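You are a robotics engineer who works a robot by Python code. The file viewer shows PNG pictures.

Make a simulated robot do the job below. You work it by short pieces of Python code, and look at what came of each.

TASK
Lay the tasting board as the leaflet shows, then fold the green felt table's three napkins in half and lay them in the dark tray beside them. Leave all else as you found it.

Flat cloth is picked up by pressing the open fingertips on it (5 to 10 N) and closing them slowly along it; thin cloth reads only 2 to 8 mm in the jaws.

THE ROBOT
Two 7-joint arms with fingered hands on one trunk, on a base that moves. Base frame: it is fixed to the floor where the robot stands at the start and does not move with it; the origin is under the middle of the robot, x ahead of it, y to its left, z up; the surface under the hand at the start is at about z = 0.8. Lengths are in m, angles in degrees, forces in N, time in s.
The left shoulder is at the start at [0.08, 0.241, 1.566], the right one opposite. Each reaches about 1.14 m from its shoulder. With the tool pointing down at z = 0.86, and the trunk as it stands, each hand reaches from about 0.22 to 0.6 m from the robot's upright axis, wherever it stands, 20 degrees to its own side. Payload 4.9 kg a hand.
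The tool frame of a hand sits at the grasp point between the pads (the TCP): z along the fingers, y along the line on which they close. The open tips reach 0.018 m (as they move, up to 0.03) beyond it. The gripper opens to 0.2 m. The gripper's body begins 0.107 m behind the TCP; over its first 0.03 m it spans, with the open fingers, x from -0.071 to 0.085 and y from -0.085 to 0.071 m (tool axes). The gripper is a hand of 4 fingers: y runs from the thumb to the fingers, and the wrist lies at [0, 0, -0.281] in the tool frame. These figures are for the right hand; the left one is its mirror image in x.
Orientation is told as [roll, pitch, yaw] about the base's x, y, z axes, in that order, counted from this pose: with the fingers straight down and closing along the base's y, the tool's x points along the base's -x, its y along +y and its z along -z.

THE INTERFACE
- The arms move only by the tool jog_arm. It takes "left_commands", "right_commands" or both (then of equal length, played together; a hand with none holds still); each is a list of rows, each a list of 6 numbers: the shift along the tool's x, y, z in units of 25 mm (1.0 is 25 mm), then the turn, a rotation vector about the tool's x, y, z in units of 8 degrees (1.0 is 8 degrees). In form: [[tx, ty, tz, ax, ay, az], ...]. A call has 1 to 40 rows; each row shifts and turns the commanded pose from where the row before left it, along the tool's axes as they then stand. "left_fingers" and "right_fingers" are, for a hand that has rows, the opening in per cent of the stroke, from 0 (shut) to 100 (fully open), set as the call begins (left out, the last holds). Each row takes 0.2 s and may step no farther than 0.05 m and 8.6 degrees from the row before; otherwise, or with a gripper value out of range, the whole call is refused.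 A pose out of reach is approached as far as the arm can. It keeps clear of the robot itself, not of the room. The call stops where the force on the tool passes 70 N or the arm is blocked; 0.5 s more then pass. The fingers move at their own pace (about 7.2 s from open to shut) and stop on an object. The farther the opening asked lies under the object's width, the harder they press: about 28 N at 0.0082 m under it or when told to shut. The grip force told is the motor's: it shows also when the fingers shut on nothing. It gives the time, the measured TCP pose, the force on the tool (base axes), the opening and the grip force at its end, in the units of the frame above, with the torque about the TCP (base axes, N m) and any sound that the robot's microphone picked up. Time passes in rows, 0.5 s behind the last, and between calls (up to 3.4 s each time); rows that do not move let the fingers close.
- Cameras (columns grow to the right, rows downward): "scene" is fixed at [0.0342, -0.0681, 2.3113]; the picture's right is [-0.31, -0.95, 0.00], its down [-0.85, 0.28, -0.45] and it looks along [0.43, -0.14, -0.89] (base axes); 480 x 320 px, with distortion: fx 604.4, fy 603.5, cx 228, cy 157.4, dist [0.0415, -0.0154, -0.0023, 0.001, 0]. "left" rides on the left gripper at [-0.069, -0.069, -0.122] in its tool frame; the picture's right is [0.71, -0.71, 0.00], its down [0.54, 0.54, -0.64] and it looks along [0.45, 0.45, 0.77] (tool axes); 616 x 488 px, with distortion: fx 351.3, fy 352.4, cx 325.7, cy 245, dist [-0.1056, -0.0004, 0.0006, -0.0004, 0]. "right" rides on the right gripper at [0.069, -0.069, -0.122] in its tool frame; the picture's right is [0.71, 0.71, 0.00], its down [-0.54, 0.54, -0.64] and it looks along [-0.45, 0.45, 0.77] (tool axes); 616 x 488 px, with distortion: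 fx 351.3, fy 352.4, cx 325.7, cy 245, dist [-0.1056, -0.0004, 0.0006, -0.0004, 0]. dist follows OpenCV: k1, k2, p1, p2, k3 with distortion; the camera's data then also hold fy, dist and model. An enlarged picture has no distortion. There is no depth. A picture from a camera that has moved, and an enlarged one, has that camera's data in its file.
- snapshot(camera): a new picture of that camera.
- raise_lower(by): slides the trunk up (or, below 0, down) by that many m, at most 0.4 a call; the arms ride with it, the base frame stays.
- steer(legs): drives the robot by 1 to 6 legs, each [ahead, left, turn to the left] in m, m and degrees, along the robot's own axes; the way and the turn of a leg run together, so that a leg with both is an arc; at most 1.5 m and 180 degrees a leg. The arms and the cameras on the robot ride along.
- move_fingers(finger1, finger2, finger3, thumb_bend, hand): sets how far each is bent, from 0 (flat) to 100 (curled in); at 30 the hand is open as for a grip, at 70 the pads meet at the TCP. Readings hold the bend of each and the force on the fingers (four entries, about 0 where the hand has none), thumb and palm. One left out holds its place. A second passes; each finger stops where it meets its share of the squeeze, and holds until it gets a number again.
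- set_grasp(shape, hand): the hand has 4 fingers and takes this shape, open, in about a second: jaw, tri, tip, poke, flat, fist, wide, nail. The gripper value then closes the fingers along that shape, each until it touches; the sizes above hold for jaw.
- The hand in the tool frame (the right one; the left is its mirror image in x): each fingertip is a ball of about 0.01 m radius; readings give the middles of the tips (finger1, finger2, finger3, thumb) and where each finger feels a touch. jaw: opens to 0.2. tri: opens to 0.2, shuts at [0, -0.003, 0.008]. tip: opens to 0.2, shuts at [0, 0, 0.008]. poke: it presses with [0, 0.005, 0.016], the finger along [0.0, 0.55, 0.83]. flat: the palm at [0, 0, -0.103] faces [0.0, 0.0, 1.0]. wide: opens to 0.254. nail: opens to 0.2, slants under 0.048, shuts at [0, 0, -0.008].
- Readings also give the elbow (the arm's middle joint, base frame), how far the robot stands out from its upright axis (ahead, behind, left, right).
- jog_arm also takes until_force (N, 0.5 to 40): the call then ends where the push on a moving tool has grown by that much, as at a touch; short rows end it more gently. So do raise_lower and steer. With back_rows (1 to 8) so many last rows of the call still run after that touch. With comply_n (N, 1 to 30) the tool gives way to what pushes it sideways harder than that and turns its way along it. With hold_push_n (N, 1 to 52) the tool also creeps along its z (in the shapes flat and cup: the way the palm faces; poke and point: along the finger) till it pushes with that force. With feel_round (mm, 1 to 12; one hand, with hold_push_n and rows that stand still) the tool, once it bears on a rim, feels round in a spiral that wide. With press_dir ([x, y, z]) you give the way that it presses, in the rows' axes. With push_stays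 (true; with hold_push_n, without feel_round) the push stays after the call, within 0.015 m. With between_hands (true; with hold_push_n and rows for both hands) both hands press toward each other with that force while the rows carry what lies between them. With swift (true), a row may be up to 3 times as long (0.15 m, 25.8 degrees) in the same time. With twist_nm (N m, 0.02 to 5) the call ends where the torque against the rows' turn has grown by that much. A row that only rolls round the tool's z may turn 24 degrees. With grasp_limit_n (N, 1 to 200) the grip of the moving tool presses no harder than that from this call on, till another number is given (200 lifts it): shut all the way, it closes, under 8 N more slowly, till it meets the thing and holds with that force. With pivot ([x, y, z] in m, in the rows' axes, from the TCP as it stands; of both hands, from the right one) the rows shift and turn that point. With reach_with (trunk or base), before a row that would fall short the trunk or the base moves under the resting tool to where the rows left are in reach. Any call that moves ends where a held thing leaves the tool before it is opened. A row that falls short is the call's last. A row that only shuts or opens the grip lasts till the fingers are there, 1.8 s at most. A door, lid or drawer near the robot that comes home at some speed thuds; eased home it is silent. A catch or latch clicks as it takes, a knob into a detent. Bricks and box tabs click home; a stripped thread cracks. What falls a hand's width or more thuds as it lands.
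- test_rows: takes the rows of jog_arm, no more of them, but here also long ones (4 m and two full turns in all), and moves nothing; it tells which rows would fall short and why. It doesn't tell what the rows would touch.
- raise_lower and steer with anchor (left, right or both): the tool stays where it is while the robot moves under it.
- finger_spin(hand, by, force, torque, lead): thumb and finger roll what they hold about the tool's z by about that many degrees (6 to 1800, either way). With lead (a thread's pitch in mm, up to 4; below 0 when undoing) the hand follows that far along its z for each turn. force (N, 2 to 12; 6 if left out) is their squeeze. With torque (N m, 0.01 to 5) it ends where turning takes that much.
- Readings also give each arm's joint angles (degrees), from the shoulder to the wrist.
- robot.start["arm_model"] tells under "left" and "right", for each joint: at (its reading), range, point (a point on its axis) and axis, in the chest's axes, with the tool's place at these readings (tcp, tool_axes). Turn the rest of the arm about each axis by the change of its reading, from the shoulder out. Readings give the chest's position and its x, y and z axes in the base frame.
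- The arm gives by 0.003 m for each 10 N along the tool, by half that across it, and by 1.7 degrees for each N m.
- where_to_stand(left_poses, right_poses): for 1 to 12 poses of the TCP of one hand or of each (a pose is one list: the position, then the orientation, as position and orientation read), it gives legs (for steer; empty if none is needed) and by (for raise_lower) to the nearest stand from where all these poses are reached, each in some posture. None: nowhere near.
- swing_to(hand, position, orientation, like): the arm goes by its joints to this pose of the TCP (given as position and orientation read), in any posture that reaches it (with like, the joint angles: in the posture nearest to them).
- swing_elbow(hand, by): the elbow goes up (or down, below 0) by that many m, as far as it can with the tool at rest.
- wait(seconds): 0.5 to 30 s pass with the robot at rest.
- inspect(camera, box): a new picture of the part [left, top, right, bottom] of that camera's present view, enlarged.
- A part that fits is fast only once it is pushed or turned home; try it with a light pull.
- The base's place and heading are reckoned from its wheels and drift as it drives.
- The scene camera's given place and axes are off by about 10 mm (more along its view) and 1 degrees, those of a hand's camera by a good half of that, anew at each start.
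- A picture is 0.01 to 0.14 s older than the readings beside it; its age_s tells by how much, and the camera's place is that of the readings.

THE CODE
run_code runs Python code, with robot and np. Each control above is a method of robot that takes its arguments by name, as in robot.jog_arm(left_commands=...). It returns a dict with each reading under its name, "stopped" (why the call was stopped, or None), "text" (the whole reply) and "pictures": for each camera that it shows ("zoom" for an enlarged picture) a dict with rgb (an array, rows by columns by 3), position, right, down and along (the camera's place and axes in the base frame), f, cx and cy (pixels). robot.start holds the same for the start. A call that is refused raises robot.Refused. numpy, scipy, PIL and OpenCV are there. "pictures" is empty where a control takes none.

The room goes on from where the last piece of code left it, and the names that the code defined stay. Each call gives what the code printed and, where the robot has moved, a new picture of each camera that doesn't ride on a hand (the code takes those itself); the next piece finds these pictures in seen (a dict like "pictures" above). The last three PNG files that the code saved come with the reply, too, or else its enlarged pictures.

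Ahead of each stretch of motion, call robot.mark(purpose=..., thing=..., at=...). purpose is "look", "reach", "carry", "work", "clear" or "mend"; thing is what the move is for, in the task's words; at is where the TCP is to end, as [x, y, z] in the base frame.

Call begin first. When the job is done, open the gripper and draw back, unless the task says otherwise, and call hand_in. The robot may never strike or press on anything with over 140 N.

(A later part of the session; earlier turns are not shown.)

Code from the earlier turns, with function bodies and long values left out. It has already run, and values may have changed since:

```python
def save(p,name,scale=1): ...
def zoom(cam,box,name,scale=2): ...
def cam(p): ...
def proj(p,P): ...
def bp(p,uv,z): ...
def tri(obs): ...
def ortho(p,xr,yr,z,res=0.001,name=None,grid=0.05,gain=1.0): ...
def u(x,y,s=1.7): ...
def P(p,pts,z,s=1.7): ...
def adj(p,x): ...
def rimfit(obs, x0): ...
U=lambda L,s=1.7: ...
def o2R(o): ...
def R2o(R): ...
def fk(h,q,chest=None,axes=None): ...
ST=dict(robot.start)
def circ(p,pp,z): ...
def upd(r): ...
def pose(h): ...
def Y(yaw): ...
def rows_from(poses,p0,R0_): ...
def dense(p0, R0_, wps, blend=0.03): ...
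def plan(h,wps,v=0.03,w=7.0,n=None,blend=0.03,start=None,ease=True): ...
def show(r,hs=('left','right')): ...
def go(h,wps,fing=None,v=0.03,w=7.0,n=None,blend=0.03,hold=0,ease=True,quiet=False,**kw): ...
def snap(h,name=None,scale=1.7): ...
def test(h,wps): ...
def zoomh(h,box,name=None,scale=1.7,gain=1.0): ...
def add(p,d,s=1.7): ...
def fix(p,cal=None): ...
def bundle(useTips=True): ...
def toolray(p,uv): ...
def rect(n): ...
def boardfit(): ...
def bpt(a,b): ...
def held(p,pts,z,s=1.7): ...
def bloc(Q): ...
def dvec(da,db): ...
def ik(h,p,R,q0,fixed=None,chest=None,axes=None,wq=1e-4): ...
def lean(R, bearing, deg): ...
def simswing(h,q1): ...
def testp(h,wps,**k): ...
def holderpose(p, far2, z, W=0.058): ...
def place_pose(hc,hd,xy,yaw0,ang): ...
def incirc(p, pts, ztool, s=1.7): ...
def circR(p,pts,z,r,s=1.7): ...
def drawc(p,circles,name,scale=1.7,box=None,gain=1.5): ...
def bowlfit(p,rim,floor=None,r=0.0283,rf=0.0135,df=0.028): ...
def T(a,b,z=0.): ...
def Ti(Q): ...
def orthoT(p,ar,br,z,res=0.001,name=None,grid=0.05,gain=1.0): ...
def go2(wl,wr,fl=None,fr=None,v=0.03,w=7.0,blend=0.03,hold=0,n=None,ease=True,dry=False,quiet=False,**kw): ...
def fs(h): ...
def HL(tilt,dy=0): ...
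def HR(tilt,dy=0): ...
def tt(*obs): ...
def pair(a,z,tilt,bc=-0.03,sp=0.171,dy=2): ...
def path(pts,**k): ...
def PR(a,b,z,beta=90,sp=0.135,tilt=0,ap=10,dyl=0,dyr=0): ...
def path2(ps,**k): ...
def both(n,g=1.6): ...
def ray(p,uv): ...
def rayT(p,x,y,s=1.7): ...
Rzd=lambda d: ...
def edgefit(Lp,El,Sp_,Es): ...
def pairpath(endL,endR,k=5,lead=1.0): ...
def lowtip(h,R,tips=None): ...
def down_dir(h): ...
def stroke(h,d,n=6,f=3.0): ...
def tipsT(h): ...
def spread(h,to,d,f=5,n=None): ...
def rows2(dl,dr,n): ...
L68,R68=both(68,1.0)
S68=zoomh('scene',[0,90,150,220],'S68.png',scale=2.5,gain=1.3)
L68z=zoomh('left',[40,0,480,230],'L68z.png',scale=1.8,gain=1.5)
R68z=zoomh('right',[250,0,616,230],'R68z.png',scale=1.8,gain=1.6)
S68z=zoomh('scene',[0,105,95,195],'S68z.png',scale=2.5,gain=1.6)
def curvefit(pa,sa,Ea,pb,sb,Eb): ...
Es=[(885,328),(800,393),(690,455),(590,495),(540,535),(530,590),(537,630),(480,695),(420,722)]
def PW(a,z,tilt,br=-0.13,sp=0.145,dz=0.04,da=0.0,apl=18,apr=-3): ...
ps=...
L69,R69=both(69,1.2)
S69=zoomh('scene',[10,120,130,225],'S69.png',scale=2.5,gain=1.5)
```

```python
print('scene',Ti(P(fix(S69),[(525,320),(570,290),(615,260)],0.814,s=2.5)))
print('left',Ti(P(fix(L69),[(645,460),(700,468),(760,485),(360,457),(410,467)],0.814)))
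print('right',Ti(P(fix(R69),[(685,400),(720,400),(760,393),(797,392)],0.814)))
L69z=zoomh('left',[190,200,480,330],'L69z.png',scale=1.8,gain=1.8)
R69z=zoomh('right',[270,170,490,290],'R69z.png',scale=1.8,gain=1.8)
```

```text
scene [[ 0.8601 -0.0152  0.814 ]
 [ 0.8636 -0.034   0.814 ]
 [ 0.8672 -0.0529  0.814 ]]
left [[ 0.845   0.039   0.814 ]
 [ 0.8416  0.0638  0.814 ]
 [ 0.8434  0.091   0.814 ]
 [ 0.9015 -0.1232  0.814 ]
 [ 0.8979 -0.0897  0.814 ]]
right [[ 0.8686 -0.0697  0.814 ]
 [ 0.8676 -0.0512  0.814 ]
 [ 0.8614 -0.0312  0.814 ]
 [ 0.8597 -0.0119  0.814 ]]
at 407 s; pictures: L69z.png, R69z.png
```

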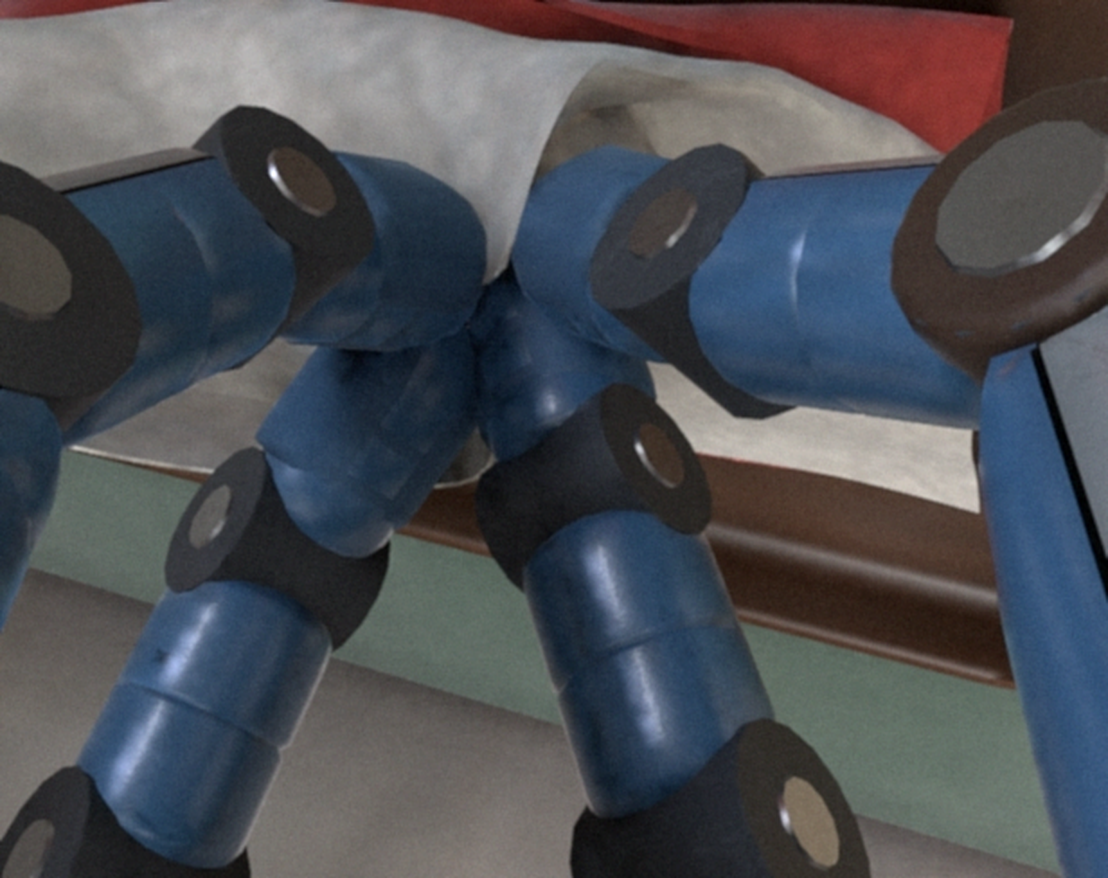

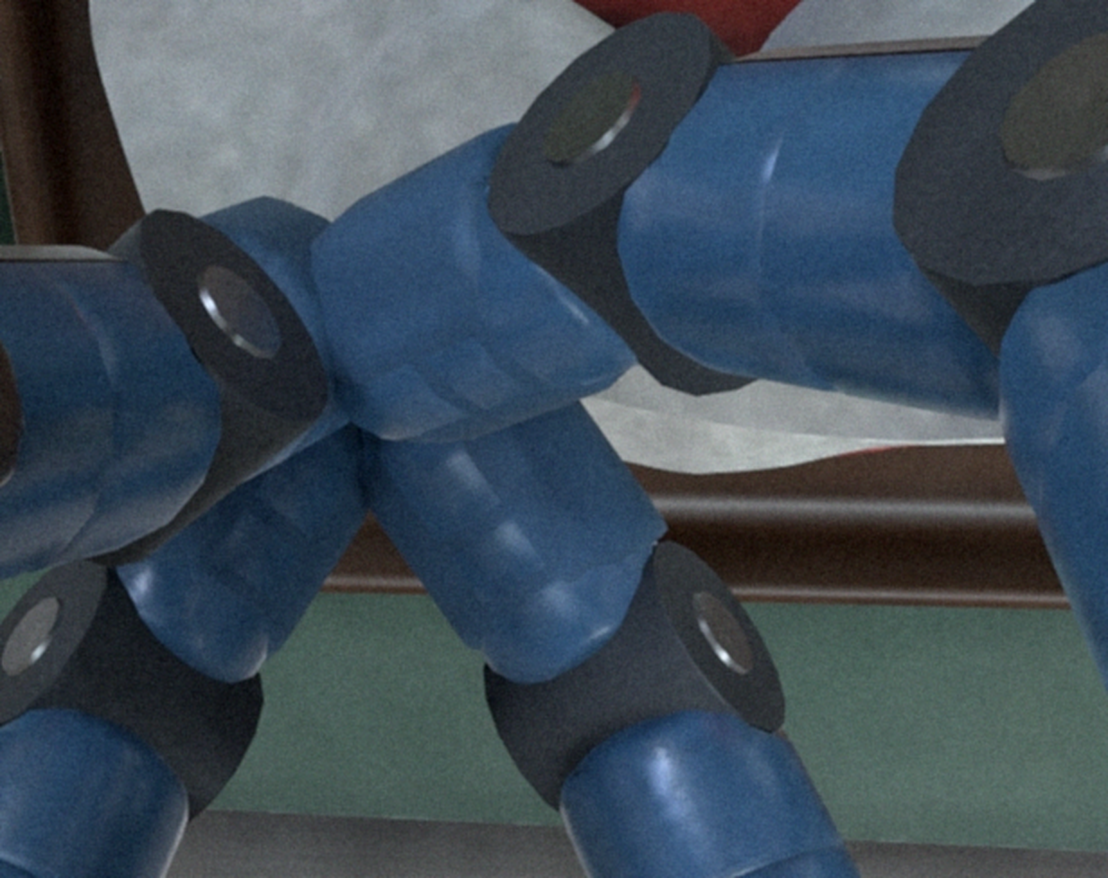

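```python
def LW(a,b,z,tilt,ap): return (T(a,b,z),lean(HL(tilt),10.2-90,ap))
def RW(a,b,z,tilt,ap): return (T(a,b,z),lean(HR(tilt),10.2+90,ap))
wl=[LW(0.728,0.022,0.866,4,18),LW(0.75,0.026,0.86,0,18),LW(0.783,0.026,0.842,0,18)]
wr=[RW(0.738,-0.122,0.905,3,-2),RW(0.785,-0.117,0.885,0,0),RW(0.828,-0.115,0.84,0,0)]
# same timing for both hands
def go2w(wl,wr,ns,**kw):
    A={}
    for h,w_ in (('left',wl),('right',wr)):
        st=pose(h); rows=[]
        for wp,n in zip(w_,ns):
            rows+=plan(h,[wp],n=n,start=st,ease=False); st=wp
        A[h+'_commands']=rows
    if kw.pop('dry',False): return robot.test_rows(**A)['text'][:300]
    r=upd(robot.jog_arm(**A,**kw)); print(r['stopped'],Ti(pose('left')[0]),Ti(pose('right')[0]),ST['left_ft_force'],ST['right_ft_force']); return r
print(go2w(wl,wr,(4,4,6),dry=True))
r=go2w(wl,wr,(4,4,6))
L70,R70=both(70,1.2)
S70=zoomh('scene',[10,115,130,220],'S70.png',scale=2.5,gain=1.5)
```

```text
every row is in reach
left fingertips at the last pose, as now bent (base frame): [[0.758, 0.151, 0.839], [0.772, 0.155, 0.843], [0.766, 0.166, 0.831], [0.751, 0.173, 0.834]]
right fingertips at the last pose, as now bent (base frame): [[0.824, 0.04, 0.842], [0.841, 0.049, 0.836], [0.847, 0.032, 0.8
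None [[0.783  0.0261 0.8422]] [[ 0.8274 -0.1147  0.8396]] [1.4, -0.3, 0.2] [-0.3, 0.4, -1.4]
at 410 s; pictures: scene, L70.png, R70.png, S70.png
```

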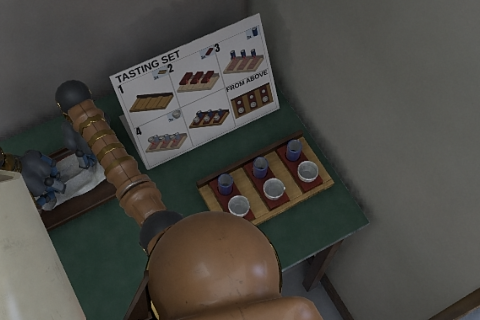

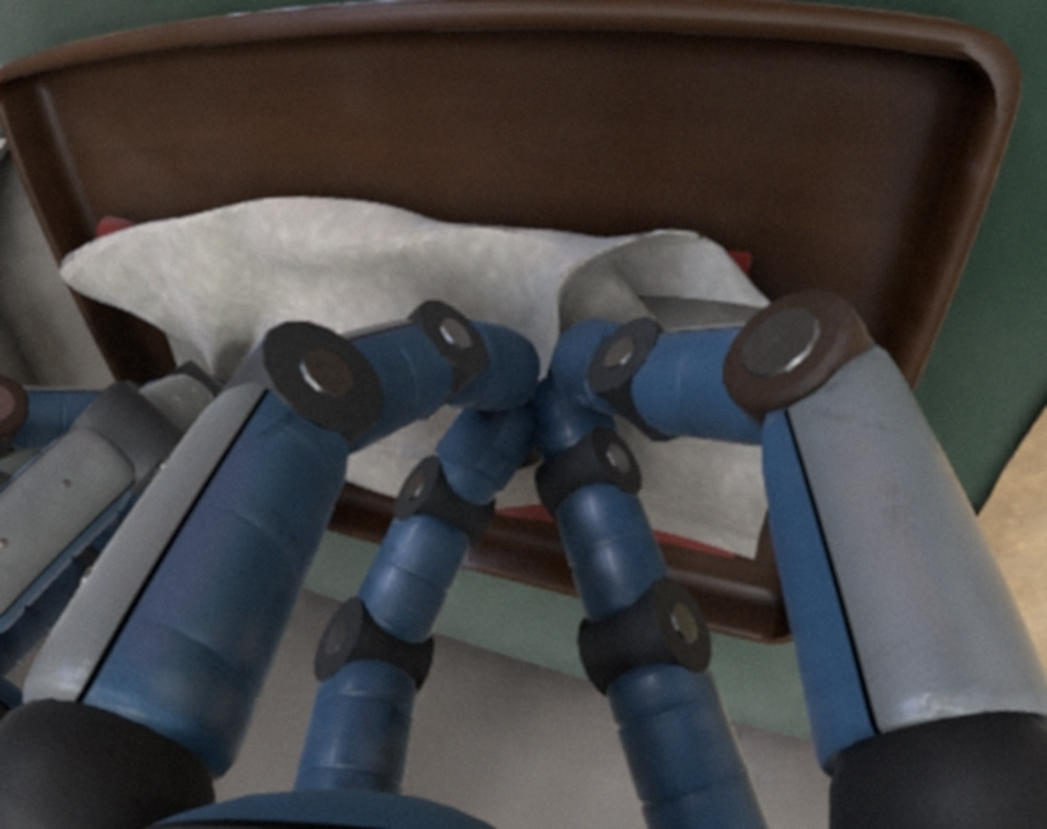

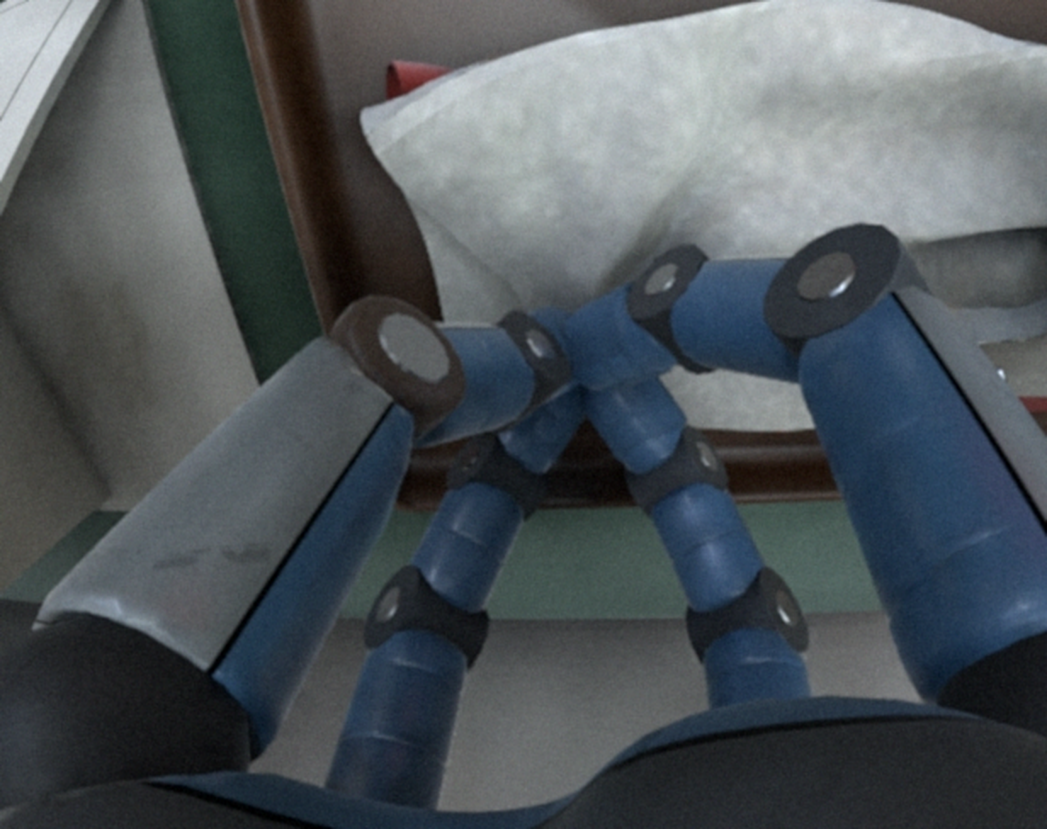

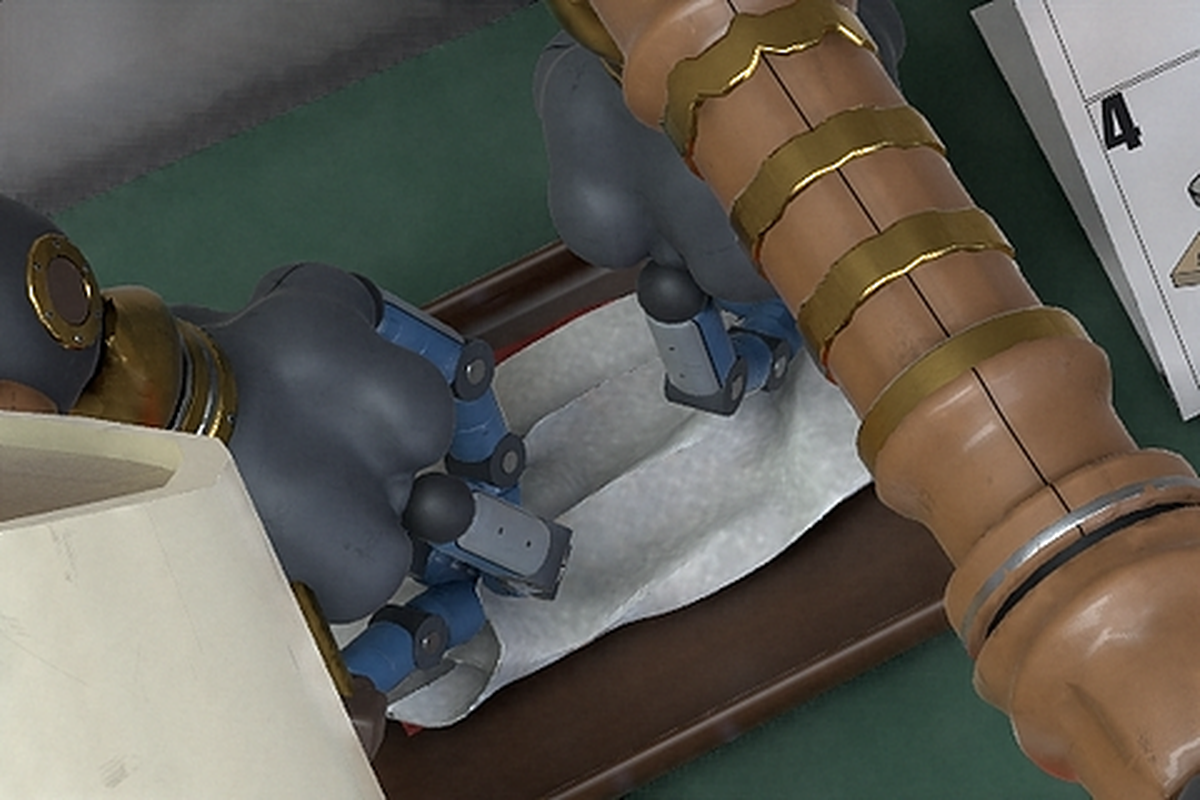

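```python
import inspect as _i
print(Ti(pose('left')[0]), Ti(pose('right')[0]))
both(200,1.1)
zoomh('scene',[10,115,130,220],'sc.png',2.5,1.0)
```

```text
[[0.783  0.0261 0.8422]] [[ 0.8274 -0.1147  0.8396]]
at 410 s; pictures: L200.png, R200.png, sc.png
```

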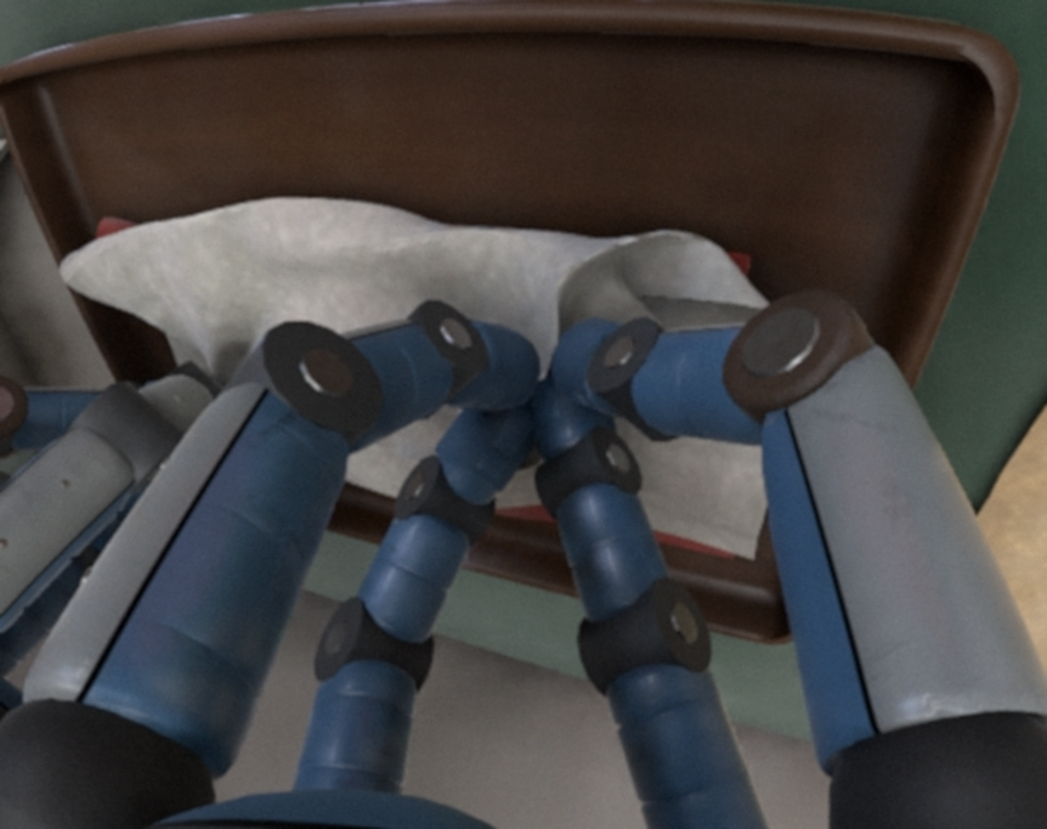

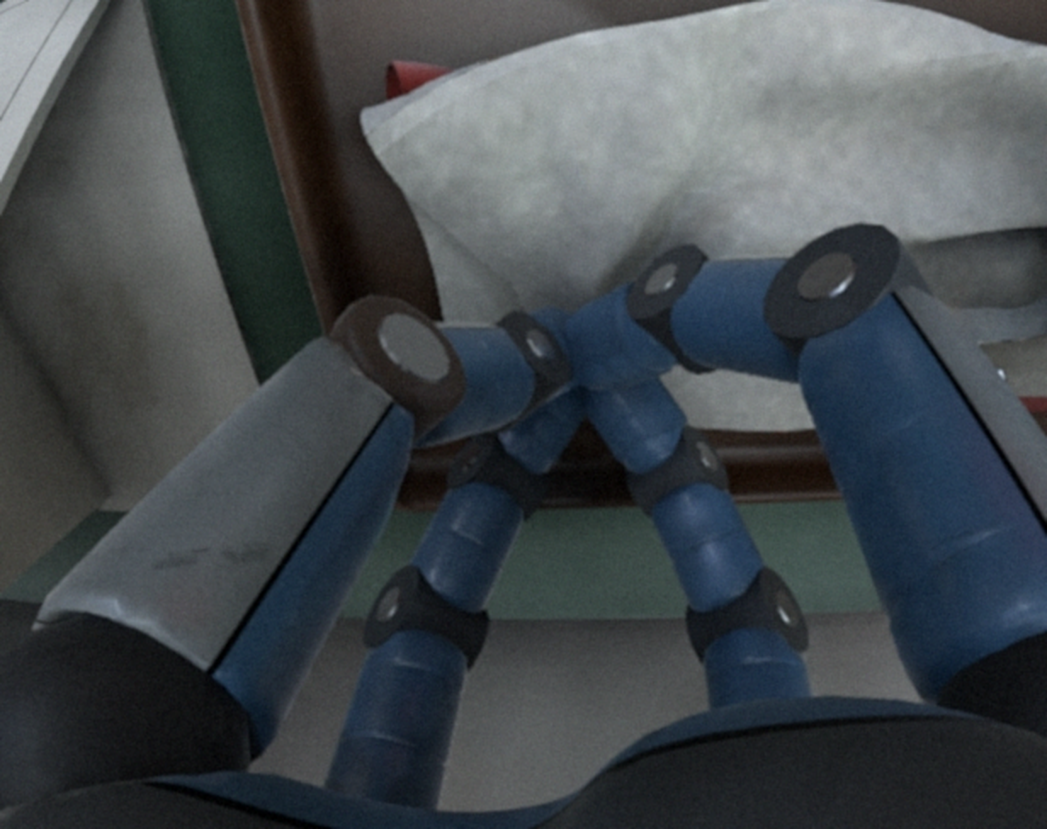

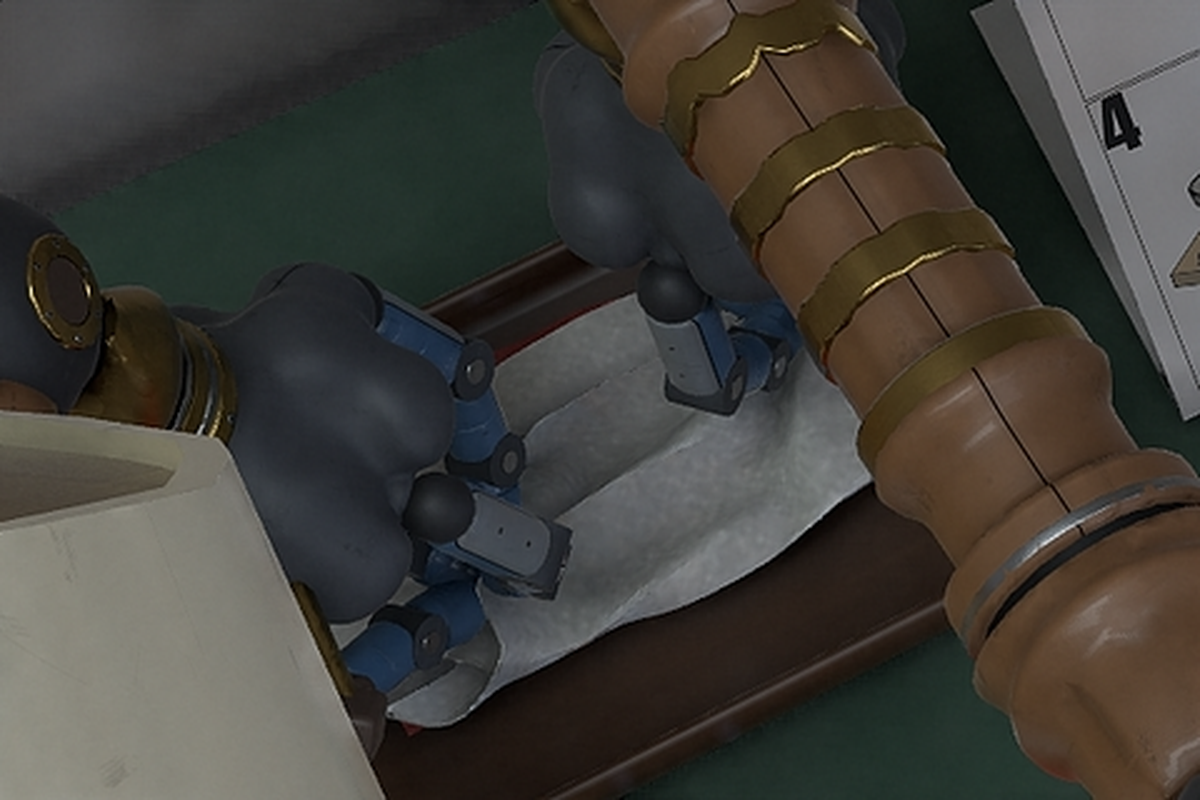

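```python
robot.mark(purpose='clear',thing='white napkin',at=[float(x) for x in T(0.84,-0.125,0.90)])
r=go('right',[(T(0.829,-0.116,0.832),HR(0))],n=2,hold=0,quiet=True)
r=upd(robot.jog_arm(right_commands=[[0.]*6]*2,hold_push_n=3,press_dir=down_dir('right')))
print(r['stopped'],Ti(pose('right')[0]),ST['right_ft_force'])
```

```text
None [[ 0.8292 -0.1163  0.8319]] [-1.7, 1.1, 1.0]
at 412 s; pictures: scene
```

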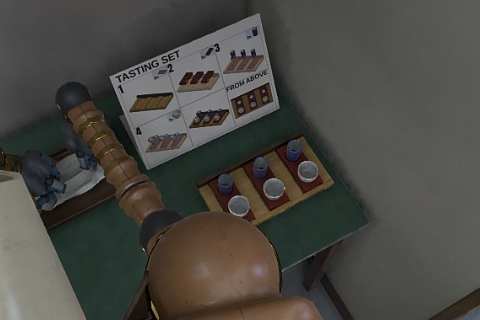

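```python
r=go('right',[(T(0.841,-0.127,0.834),HR(0))],fing=20,n=6,ease=False,quiet=True)
print(r['stopped'],Ti(pose('right')[0]),ST['right_ft_force'],ST['right_width']); print(tipsT('right'))
both(201,1.1)
zoomh('scene',[10,115,130,220],'sc.png',2.5,1.0)
```

```text
None [[ 0.8411 -0.1275  0.8328]] [-1.5, 0.8, -0.7] 0.04
[[ 0.8208 -0.1059  0.8249]
 [ 0.8627 -0.106   0.8234]
 [ 0.8621 -0.1496  0.824 ]
 [ 0.8198 -0.1484  0.8247]]
at 413 s; pictures: scene, L201.png, R201.png, sc.png
```

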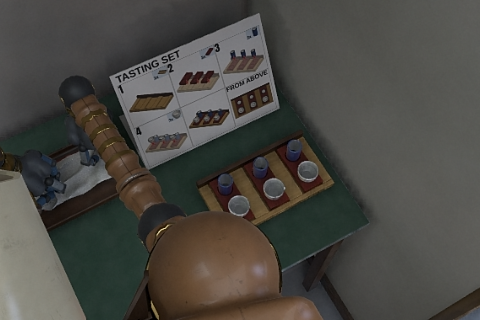

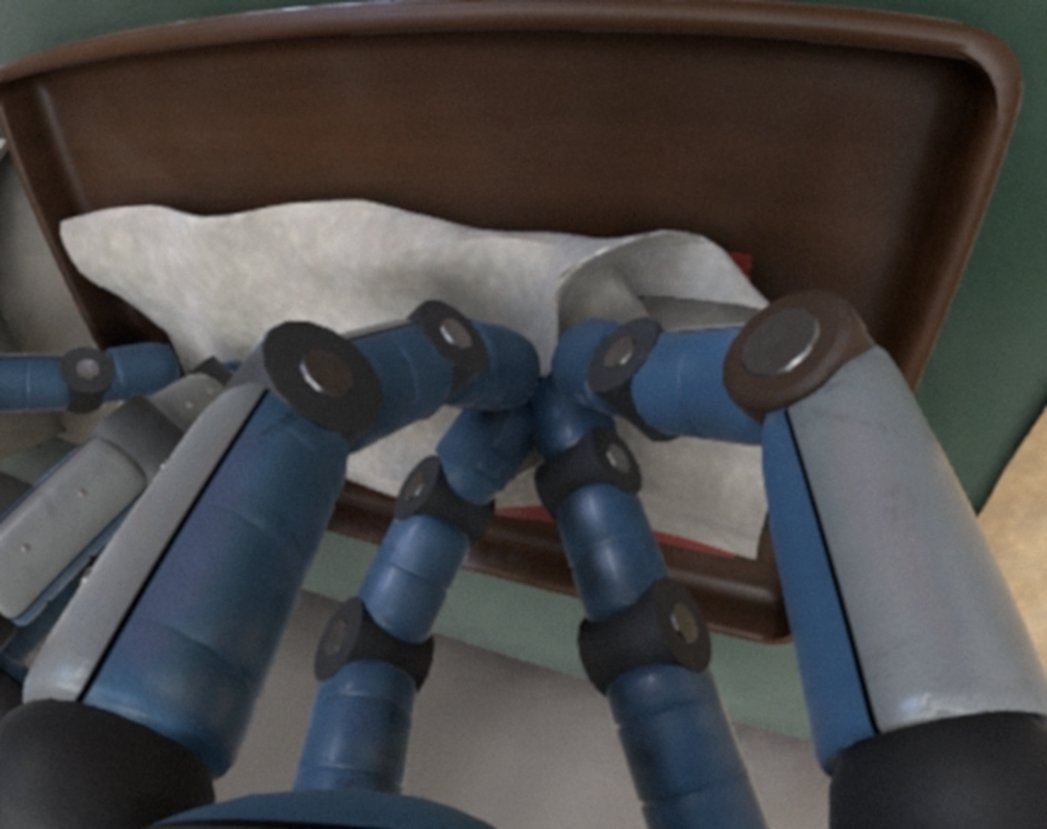

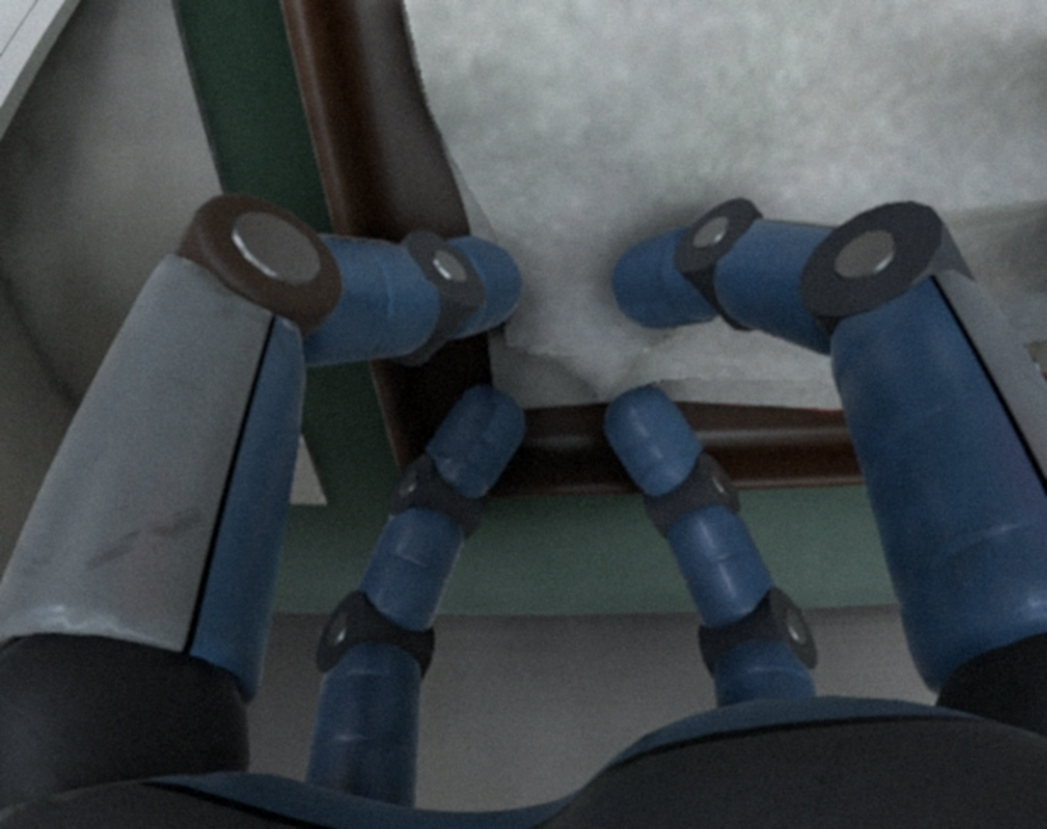

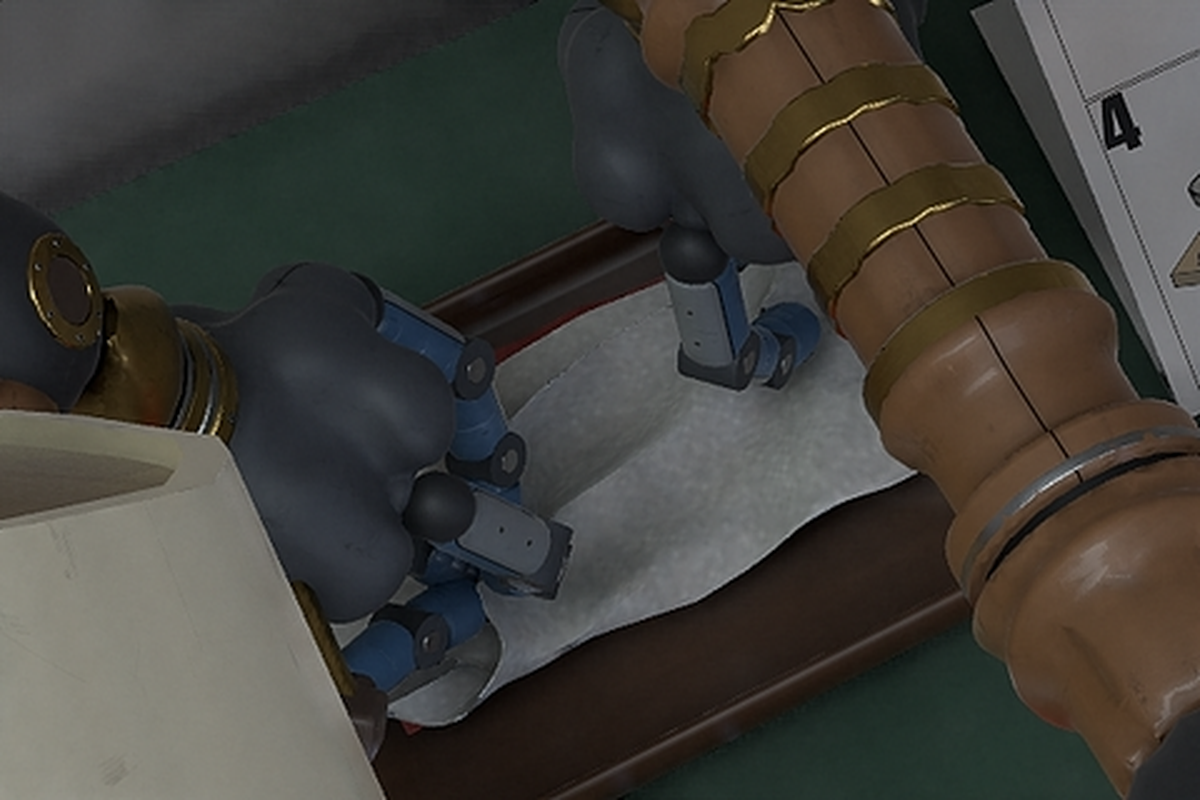

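```python
r=go('right',[(T(0.841,-0.127,0.865),HR(0)),(T(0.83,-0.125,0.935),HR(0))],quiet=True)
print(r['stopped'],Ti(pose('right')[0]),ST['right_ft_force'],ST['right_width'])
l,rr=both(202,1.1)
zoomh('scene',[10,115,130,220],'sc.png',2.5,1.0)
```

```text
None [[ 0.8299 -0.1241  0.9355]] [-1.0, 1.1, -2.8] 0.04
at 415 s; pictures: scene, L202.png, R202.png, sc.png
```

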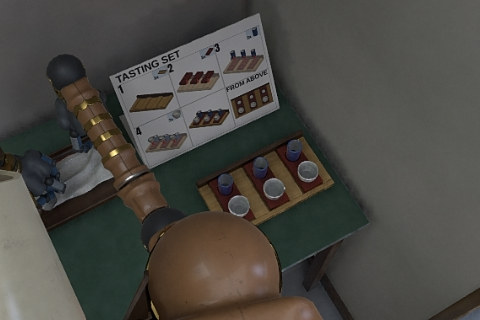

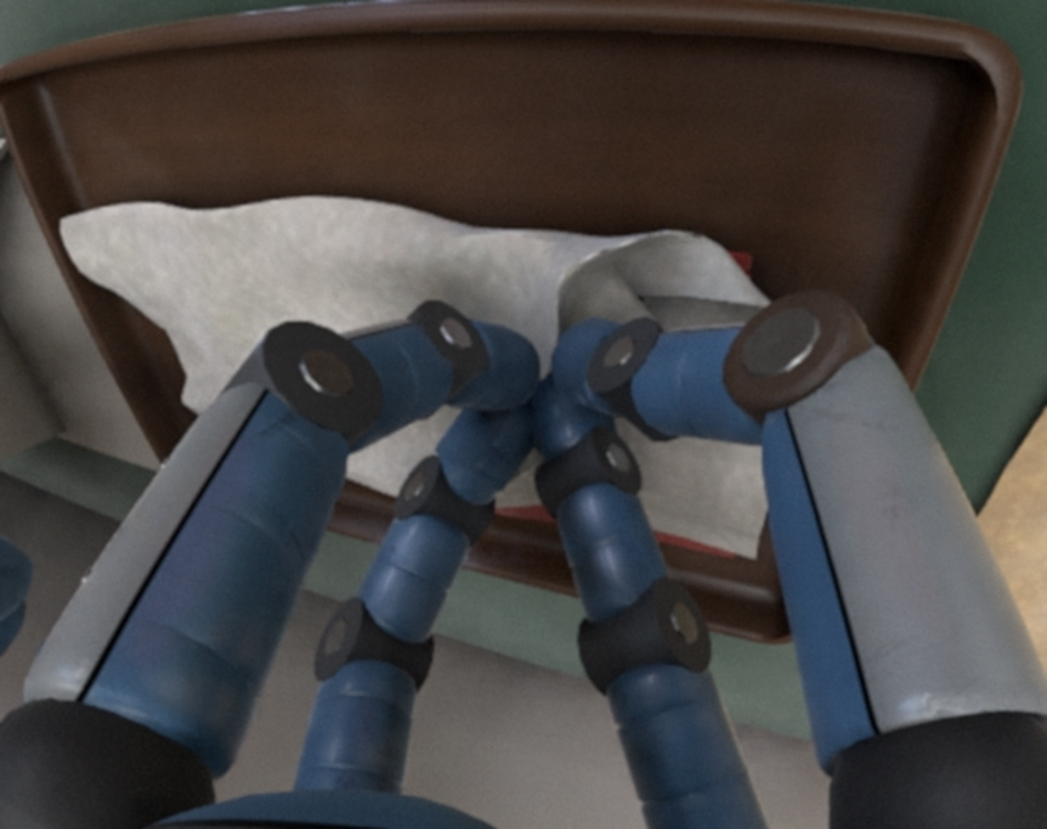

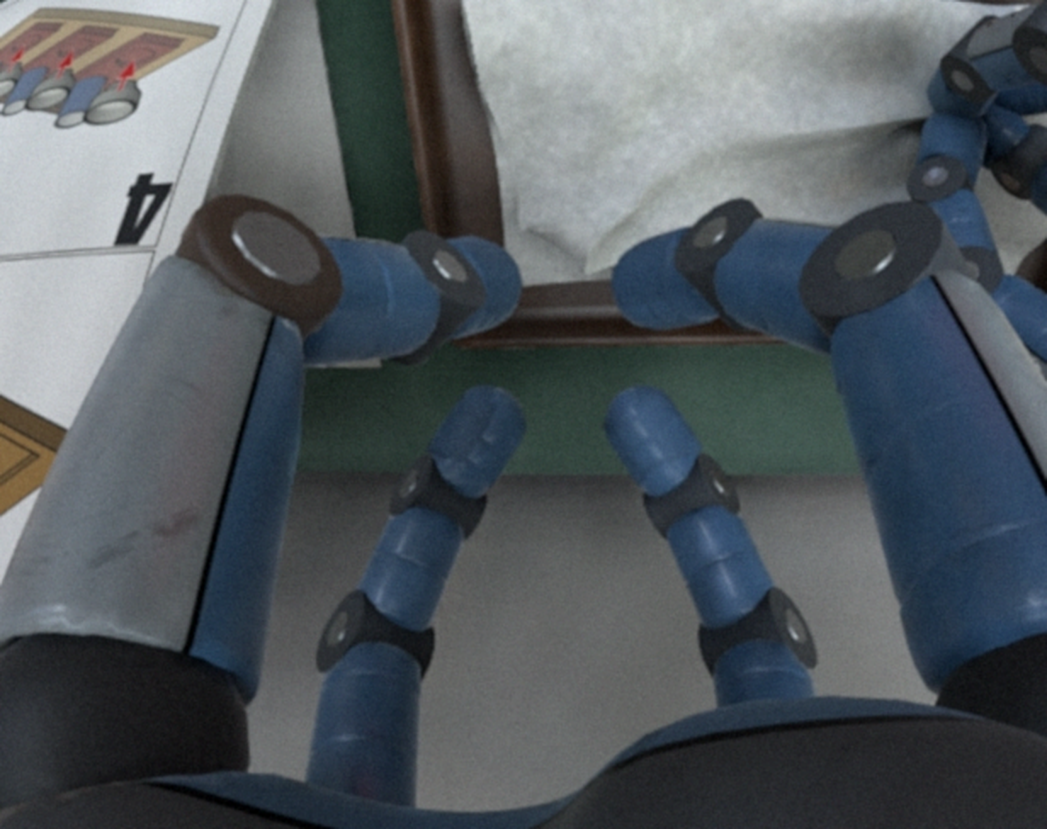

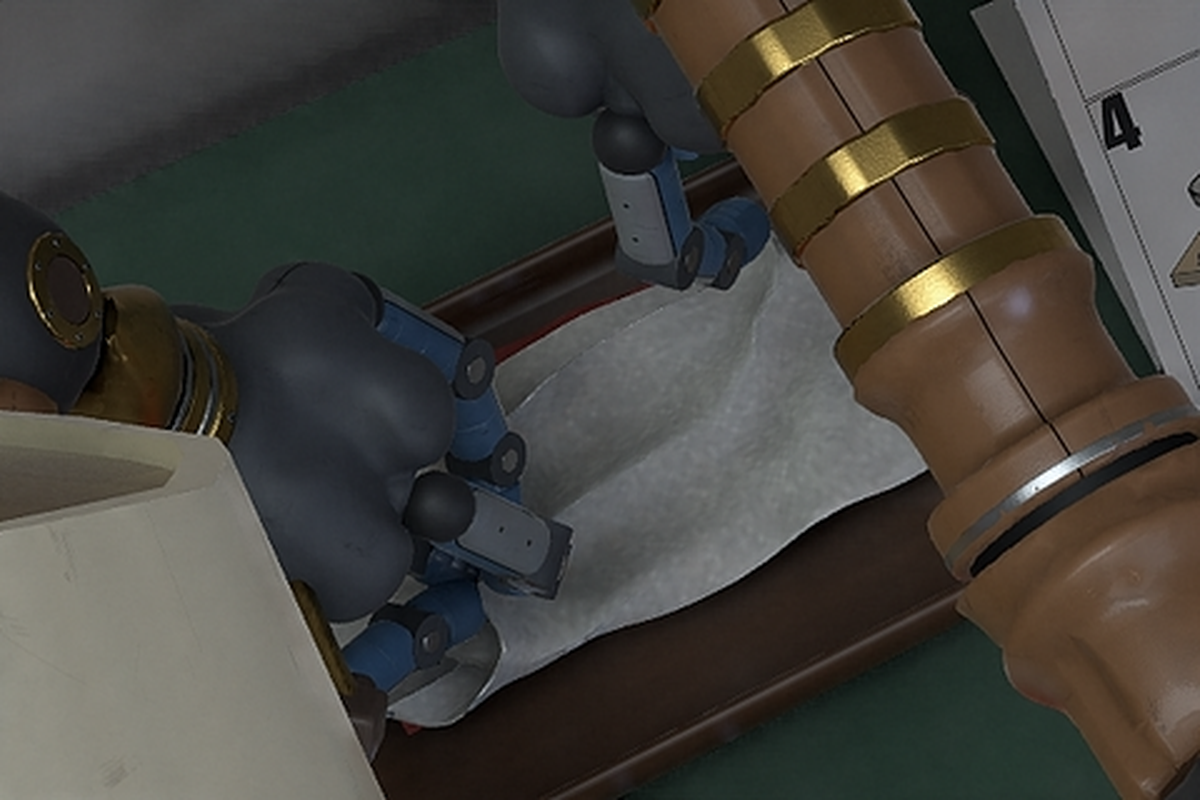

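```python
z=zoomh('right',[250,70,430,200],'z1.png',1.7,1.3)
o=orthoT(rr,(0.70,0.92),(-0.2,0.13),0.815,0.0004,'o1.png',0.05,1.2)
```

```text
at 415 s; pictures: z1.png, o1.png
```

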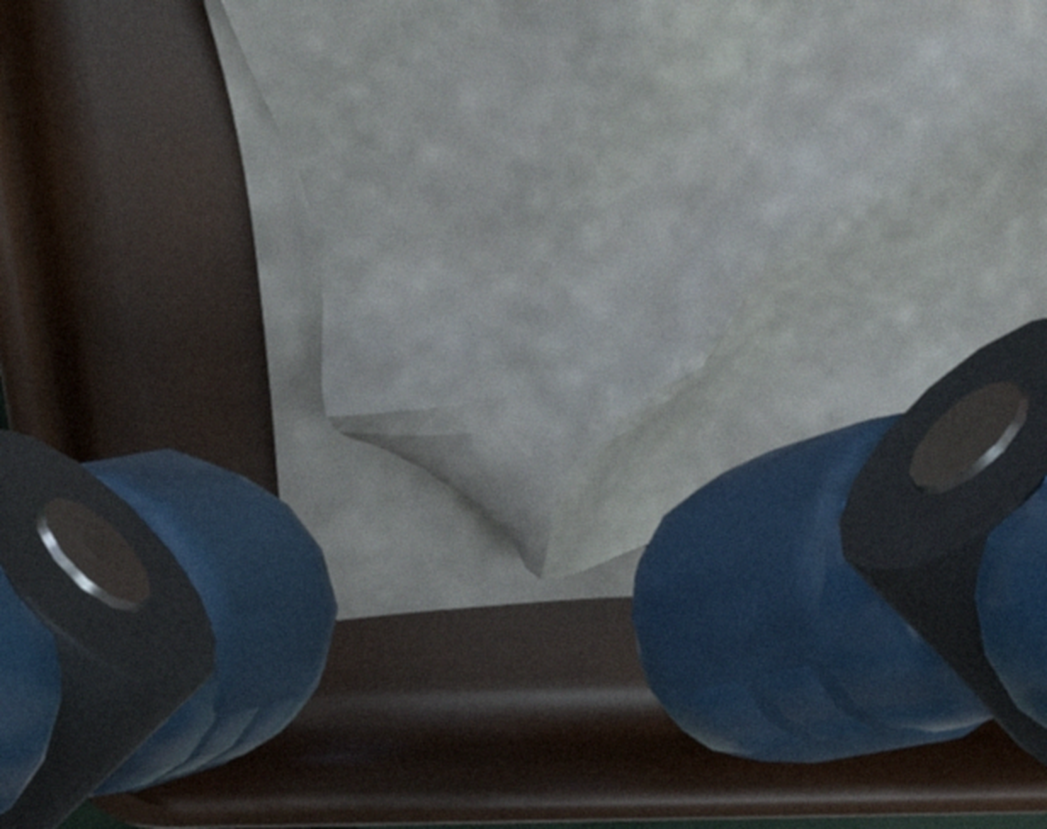

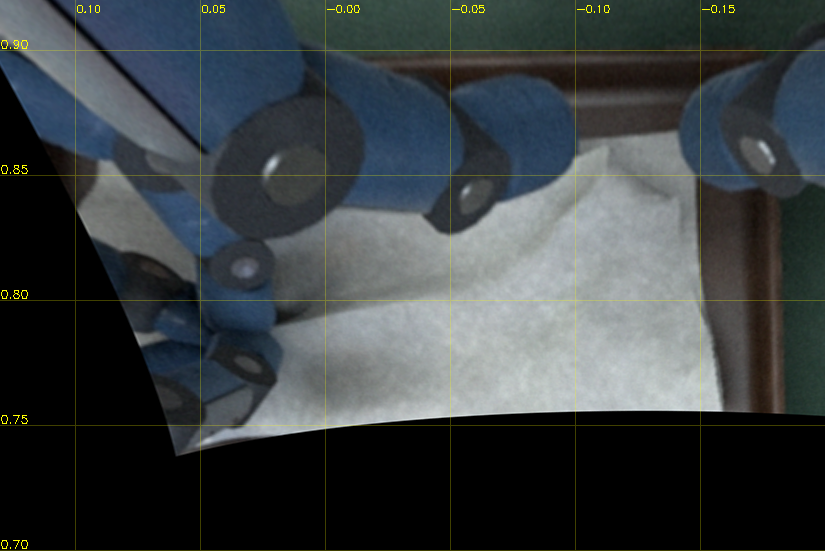

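```python
from PIL import Image
im=Image.open('R201.png').crop((420,230,760,460)).resize((1020,690),Image.BICUBIC)
a_=np.asarray(im).astype(float); a_=np.clip((a_-60)*2.2,0,255); Image.fromarray(a_.astype('uint8')).save('c1.png')
print(rr.keys())
```

```text
dict_keys(['position', 'right', 'down', 'along', 'f', 'cx', 'cy', 'fy', 'dist', 'model', 'age_s', 'rgb', 'tcp', 'hand'])
at 415 s; pictures: c1.png
```

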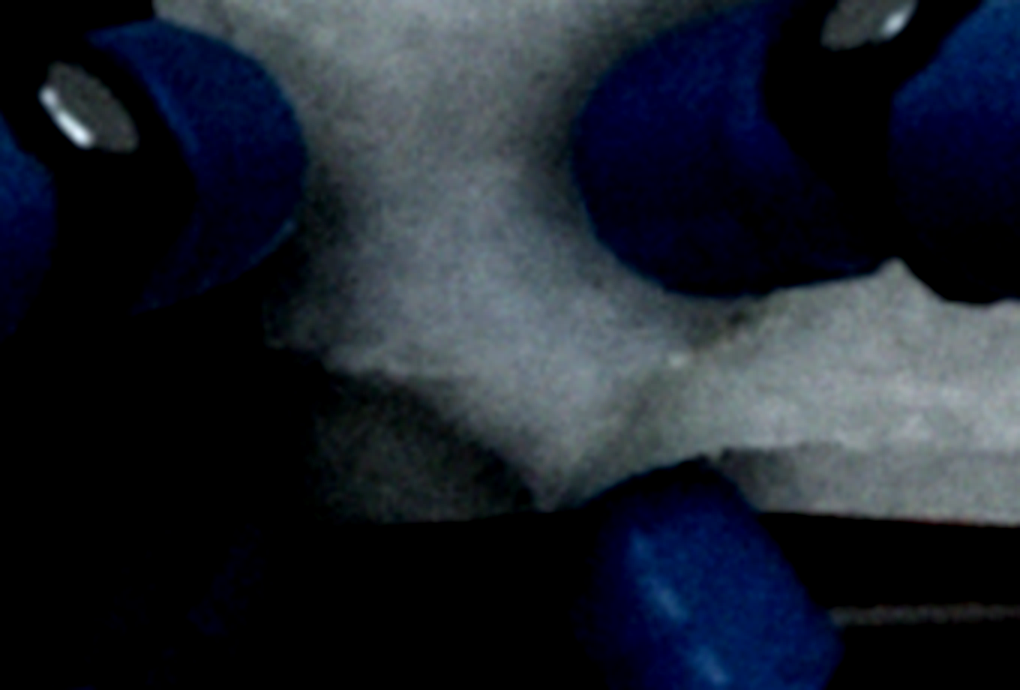

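```python
old=dict(rr); d=T(0.8411,-0.1275,0.8328)-pose('right')[0]; old['position']=np.array(rr['position'])+d
print('A',tt((old,(510,345),1.7),(z,(328,418),1.7)))
print('B',tt((old,(601,399),1.7),(z,(545,577),1.7)))
# lower edge points
for zz in (0.808,0.812,0.816):
    print(zz,Ti(P(fix(z),[(277,490),(340,620),(630,597)],zz)))
    print(Ti(P(fix(old),[(491,380),(530,405),(660,403)],zz)))
s1=zoomh('scene',[62,125,102,165],'sc.png',2.0,1.3)
zl=zoomh('left',[0,100,260,300],'z2.png',1.7,1.2)
```

```text
A (array([ 0.8347, -0.1404,  0.8278]), np.float64(0.0004))
B (array([ 0.8625, -0.1141,  0.814 ]), np.float64(0.0016))
0.808 [[ 0.8528 -0.1483  0.808 ]
 [ 0.8719 -0.1405  0.808 ]
 [ 0.8683 -0.1003  0.808 ]]
[[ 0.8603 -0.149   0.808 ]
 [ 0.87   -0.1374  0.808 ]
 [ 0.8691 -0.0965  0.808 ]]
0.812 [[ 0.851  -0.148   0.812 ]
 [ 0.8698 -0.1403  0.812 ]
 [ 0.8662 -0.1007  0.812 ]]
[[ 0.8573 -0.1485  0.812 ]
 [ 0.8668 -0.1372  0.812 ]
 [ 0.8659 -0.0974  0.812 ]]
0.816 [[ 0.8492 -0.1476  0.816 ]
 [ 0.8677 -0.1401  0.816 ]
 [ 0.8642 -0.1011  0.816 ]]
[[ 0.8543 -0.148   0.816 ]
 [ 0.8636 -0.137   0.816 ]
 [ 0.8627 -0.0983  0.816 ]]
at 415 s; pictures: sc.png, z2.png
```

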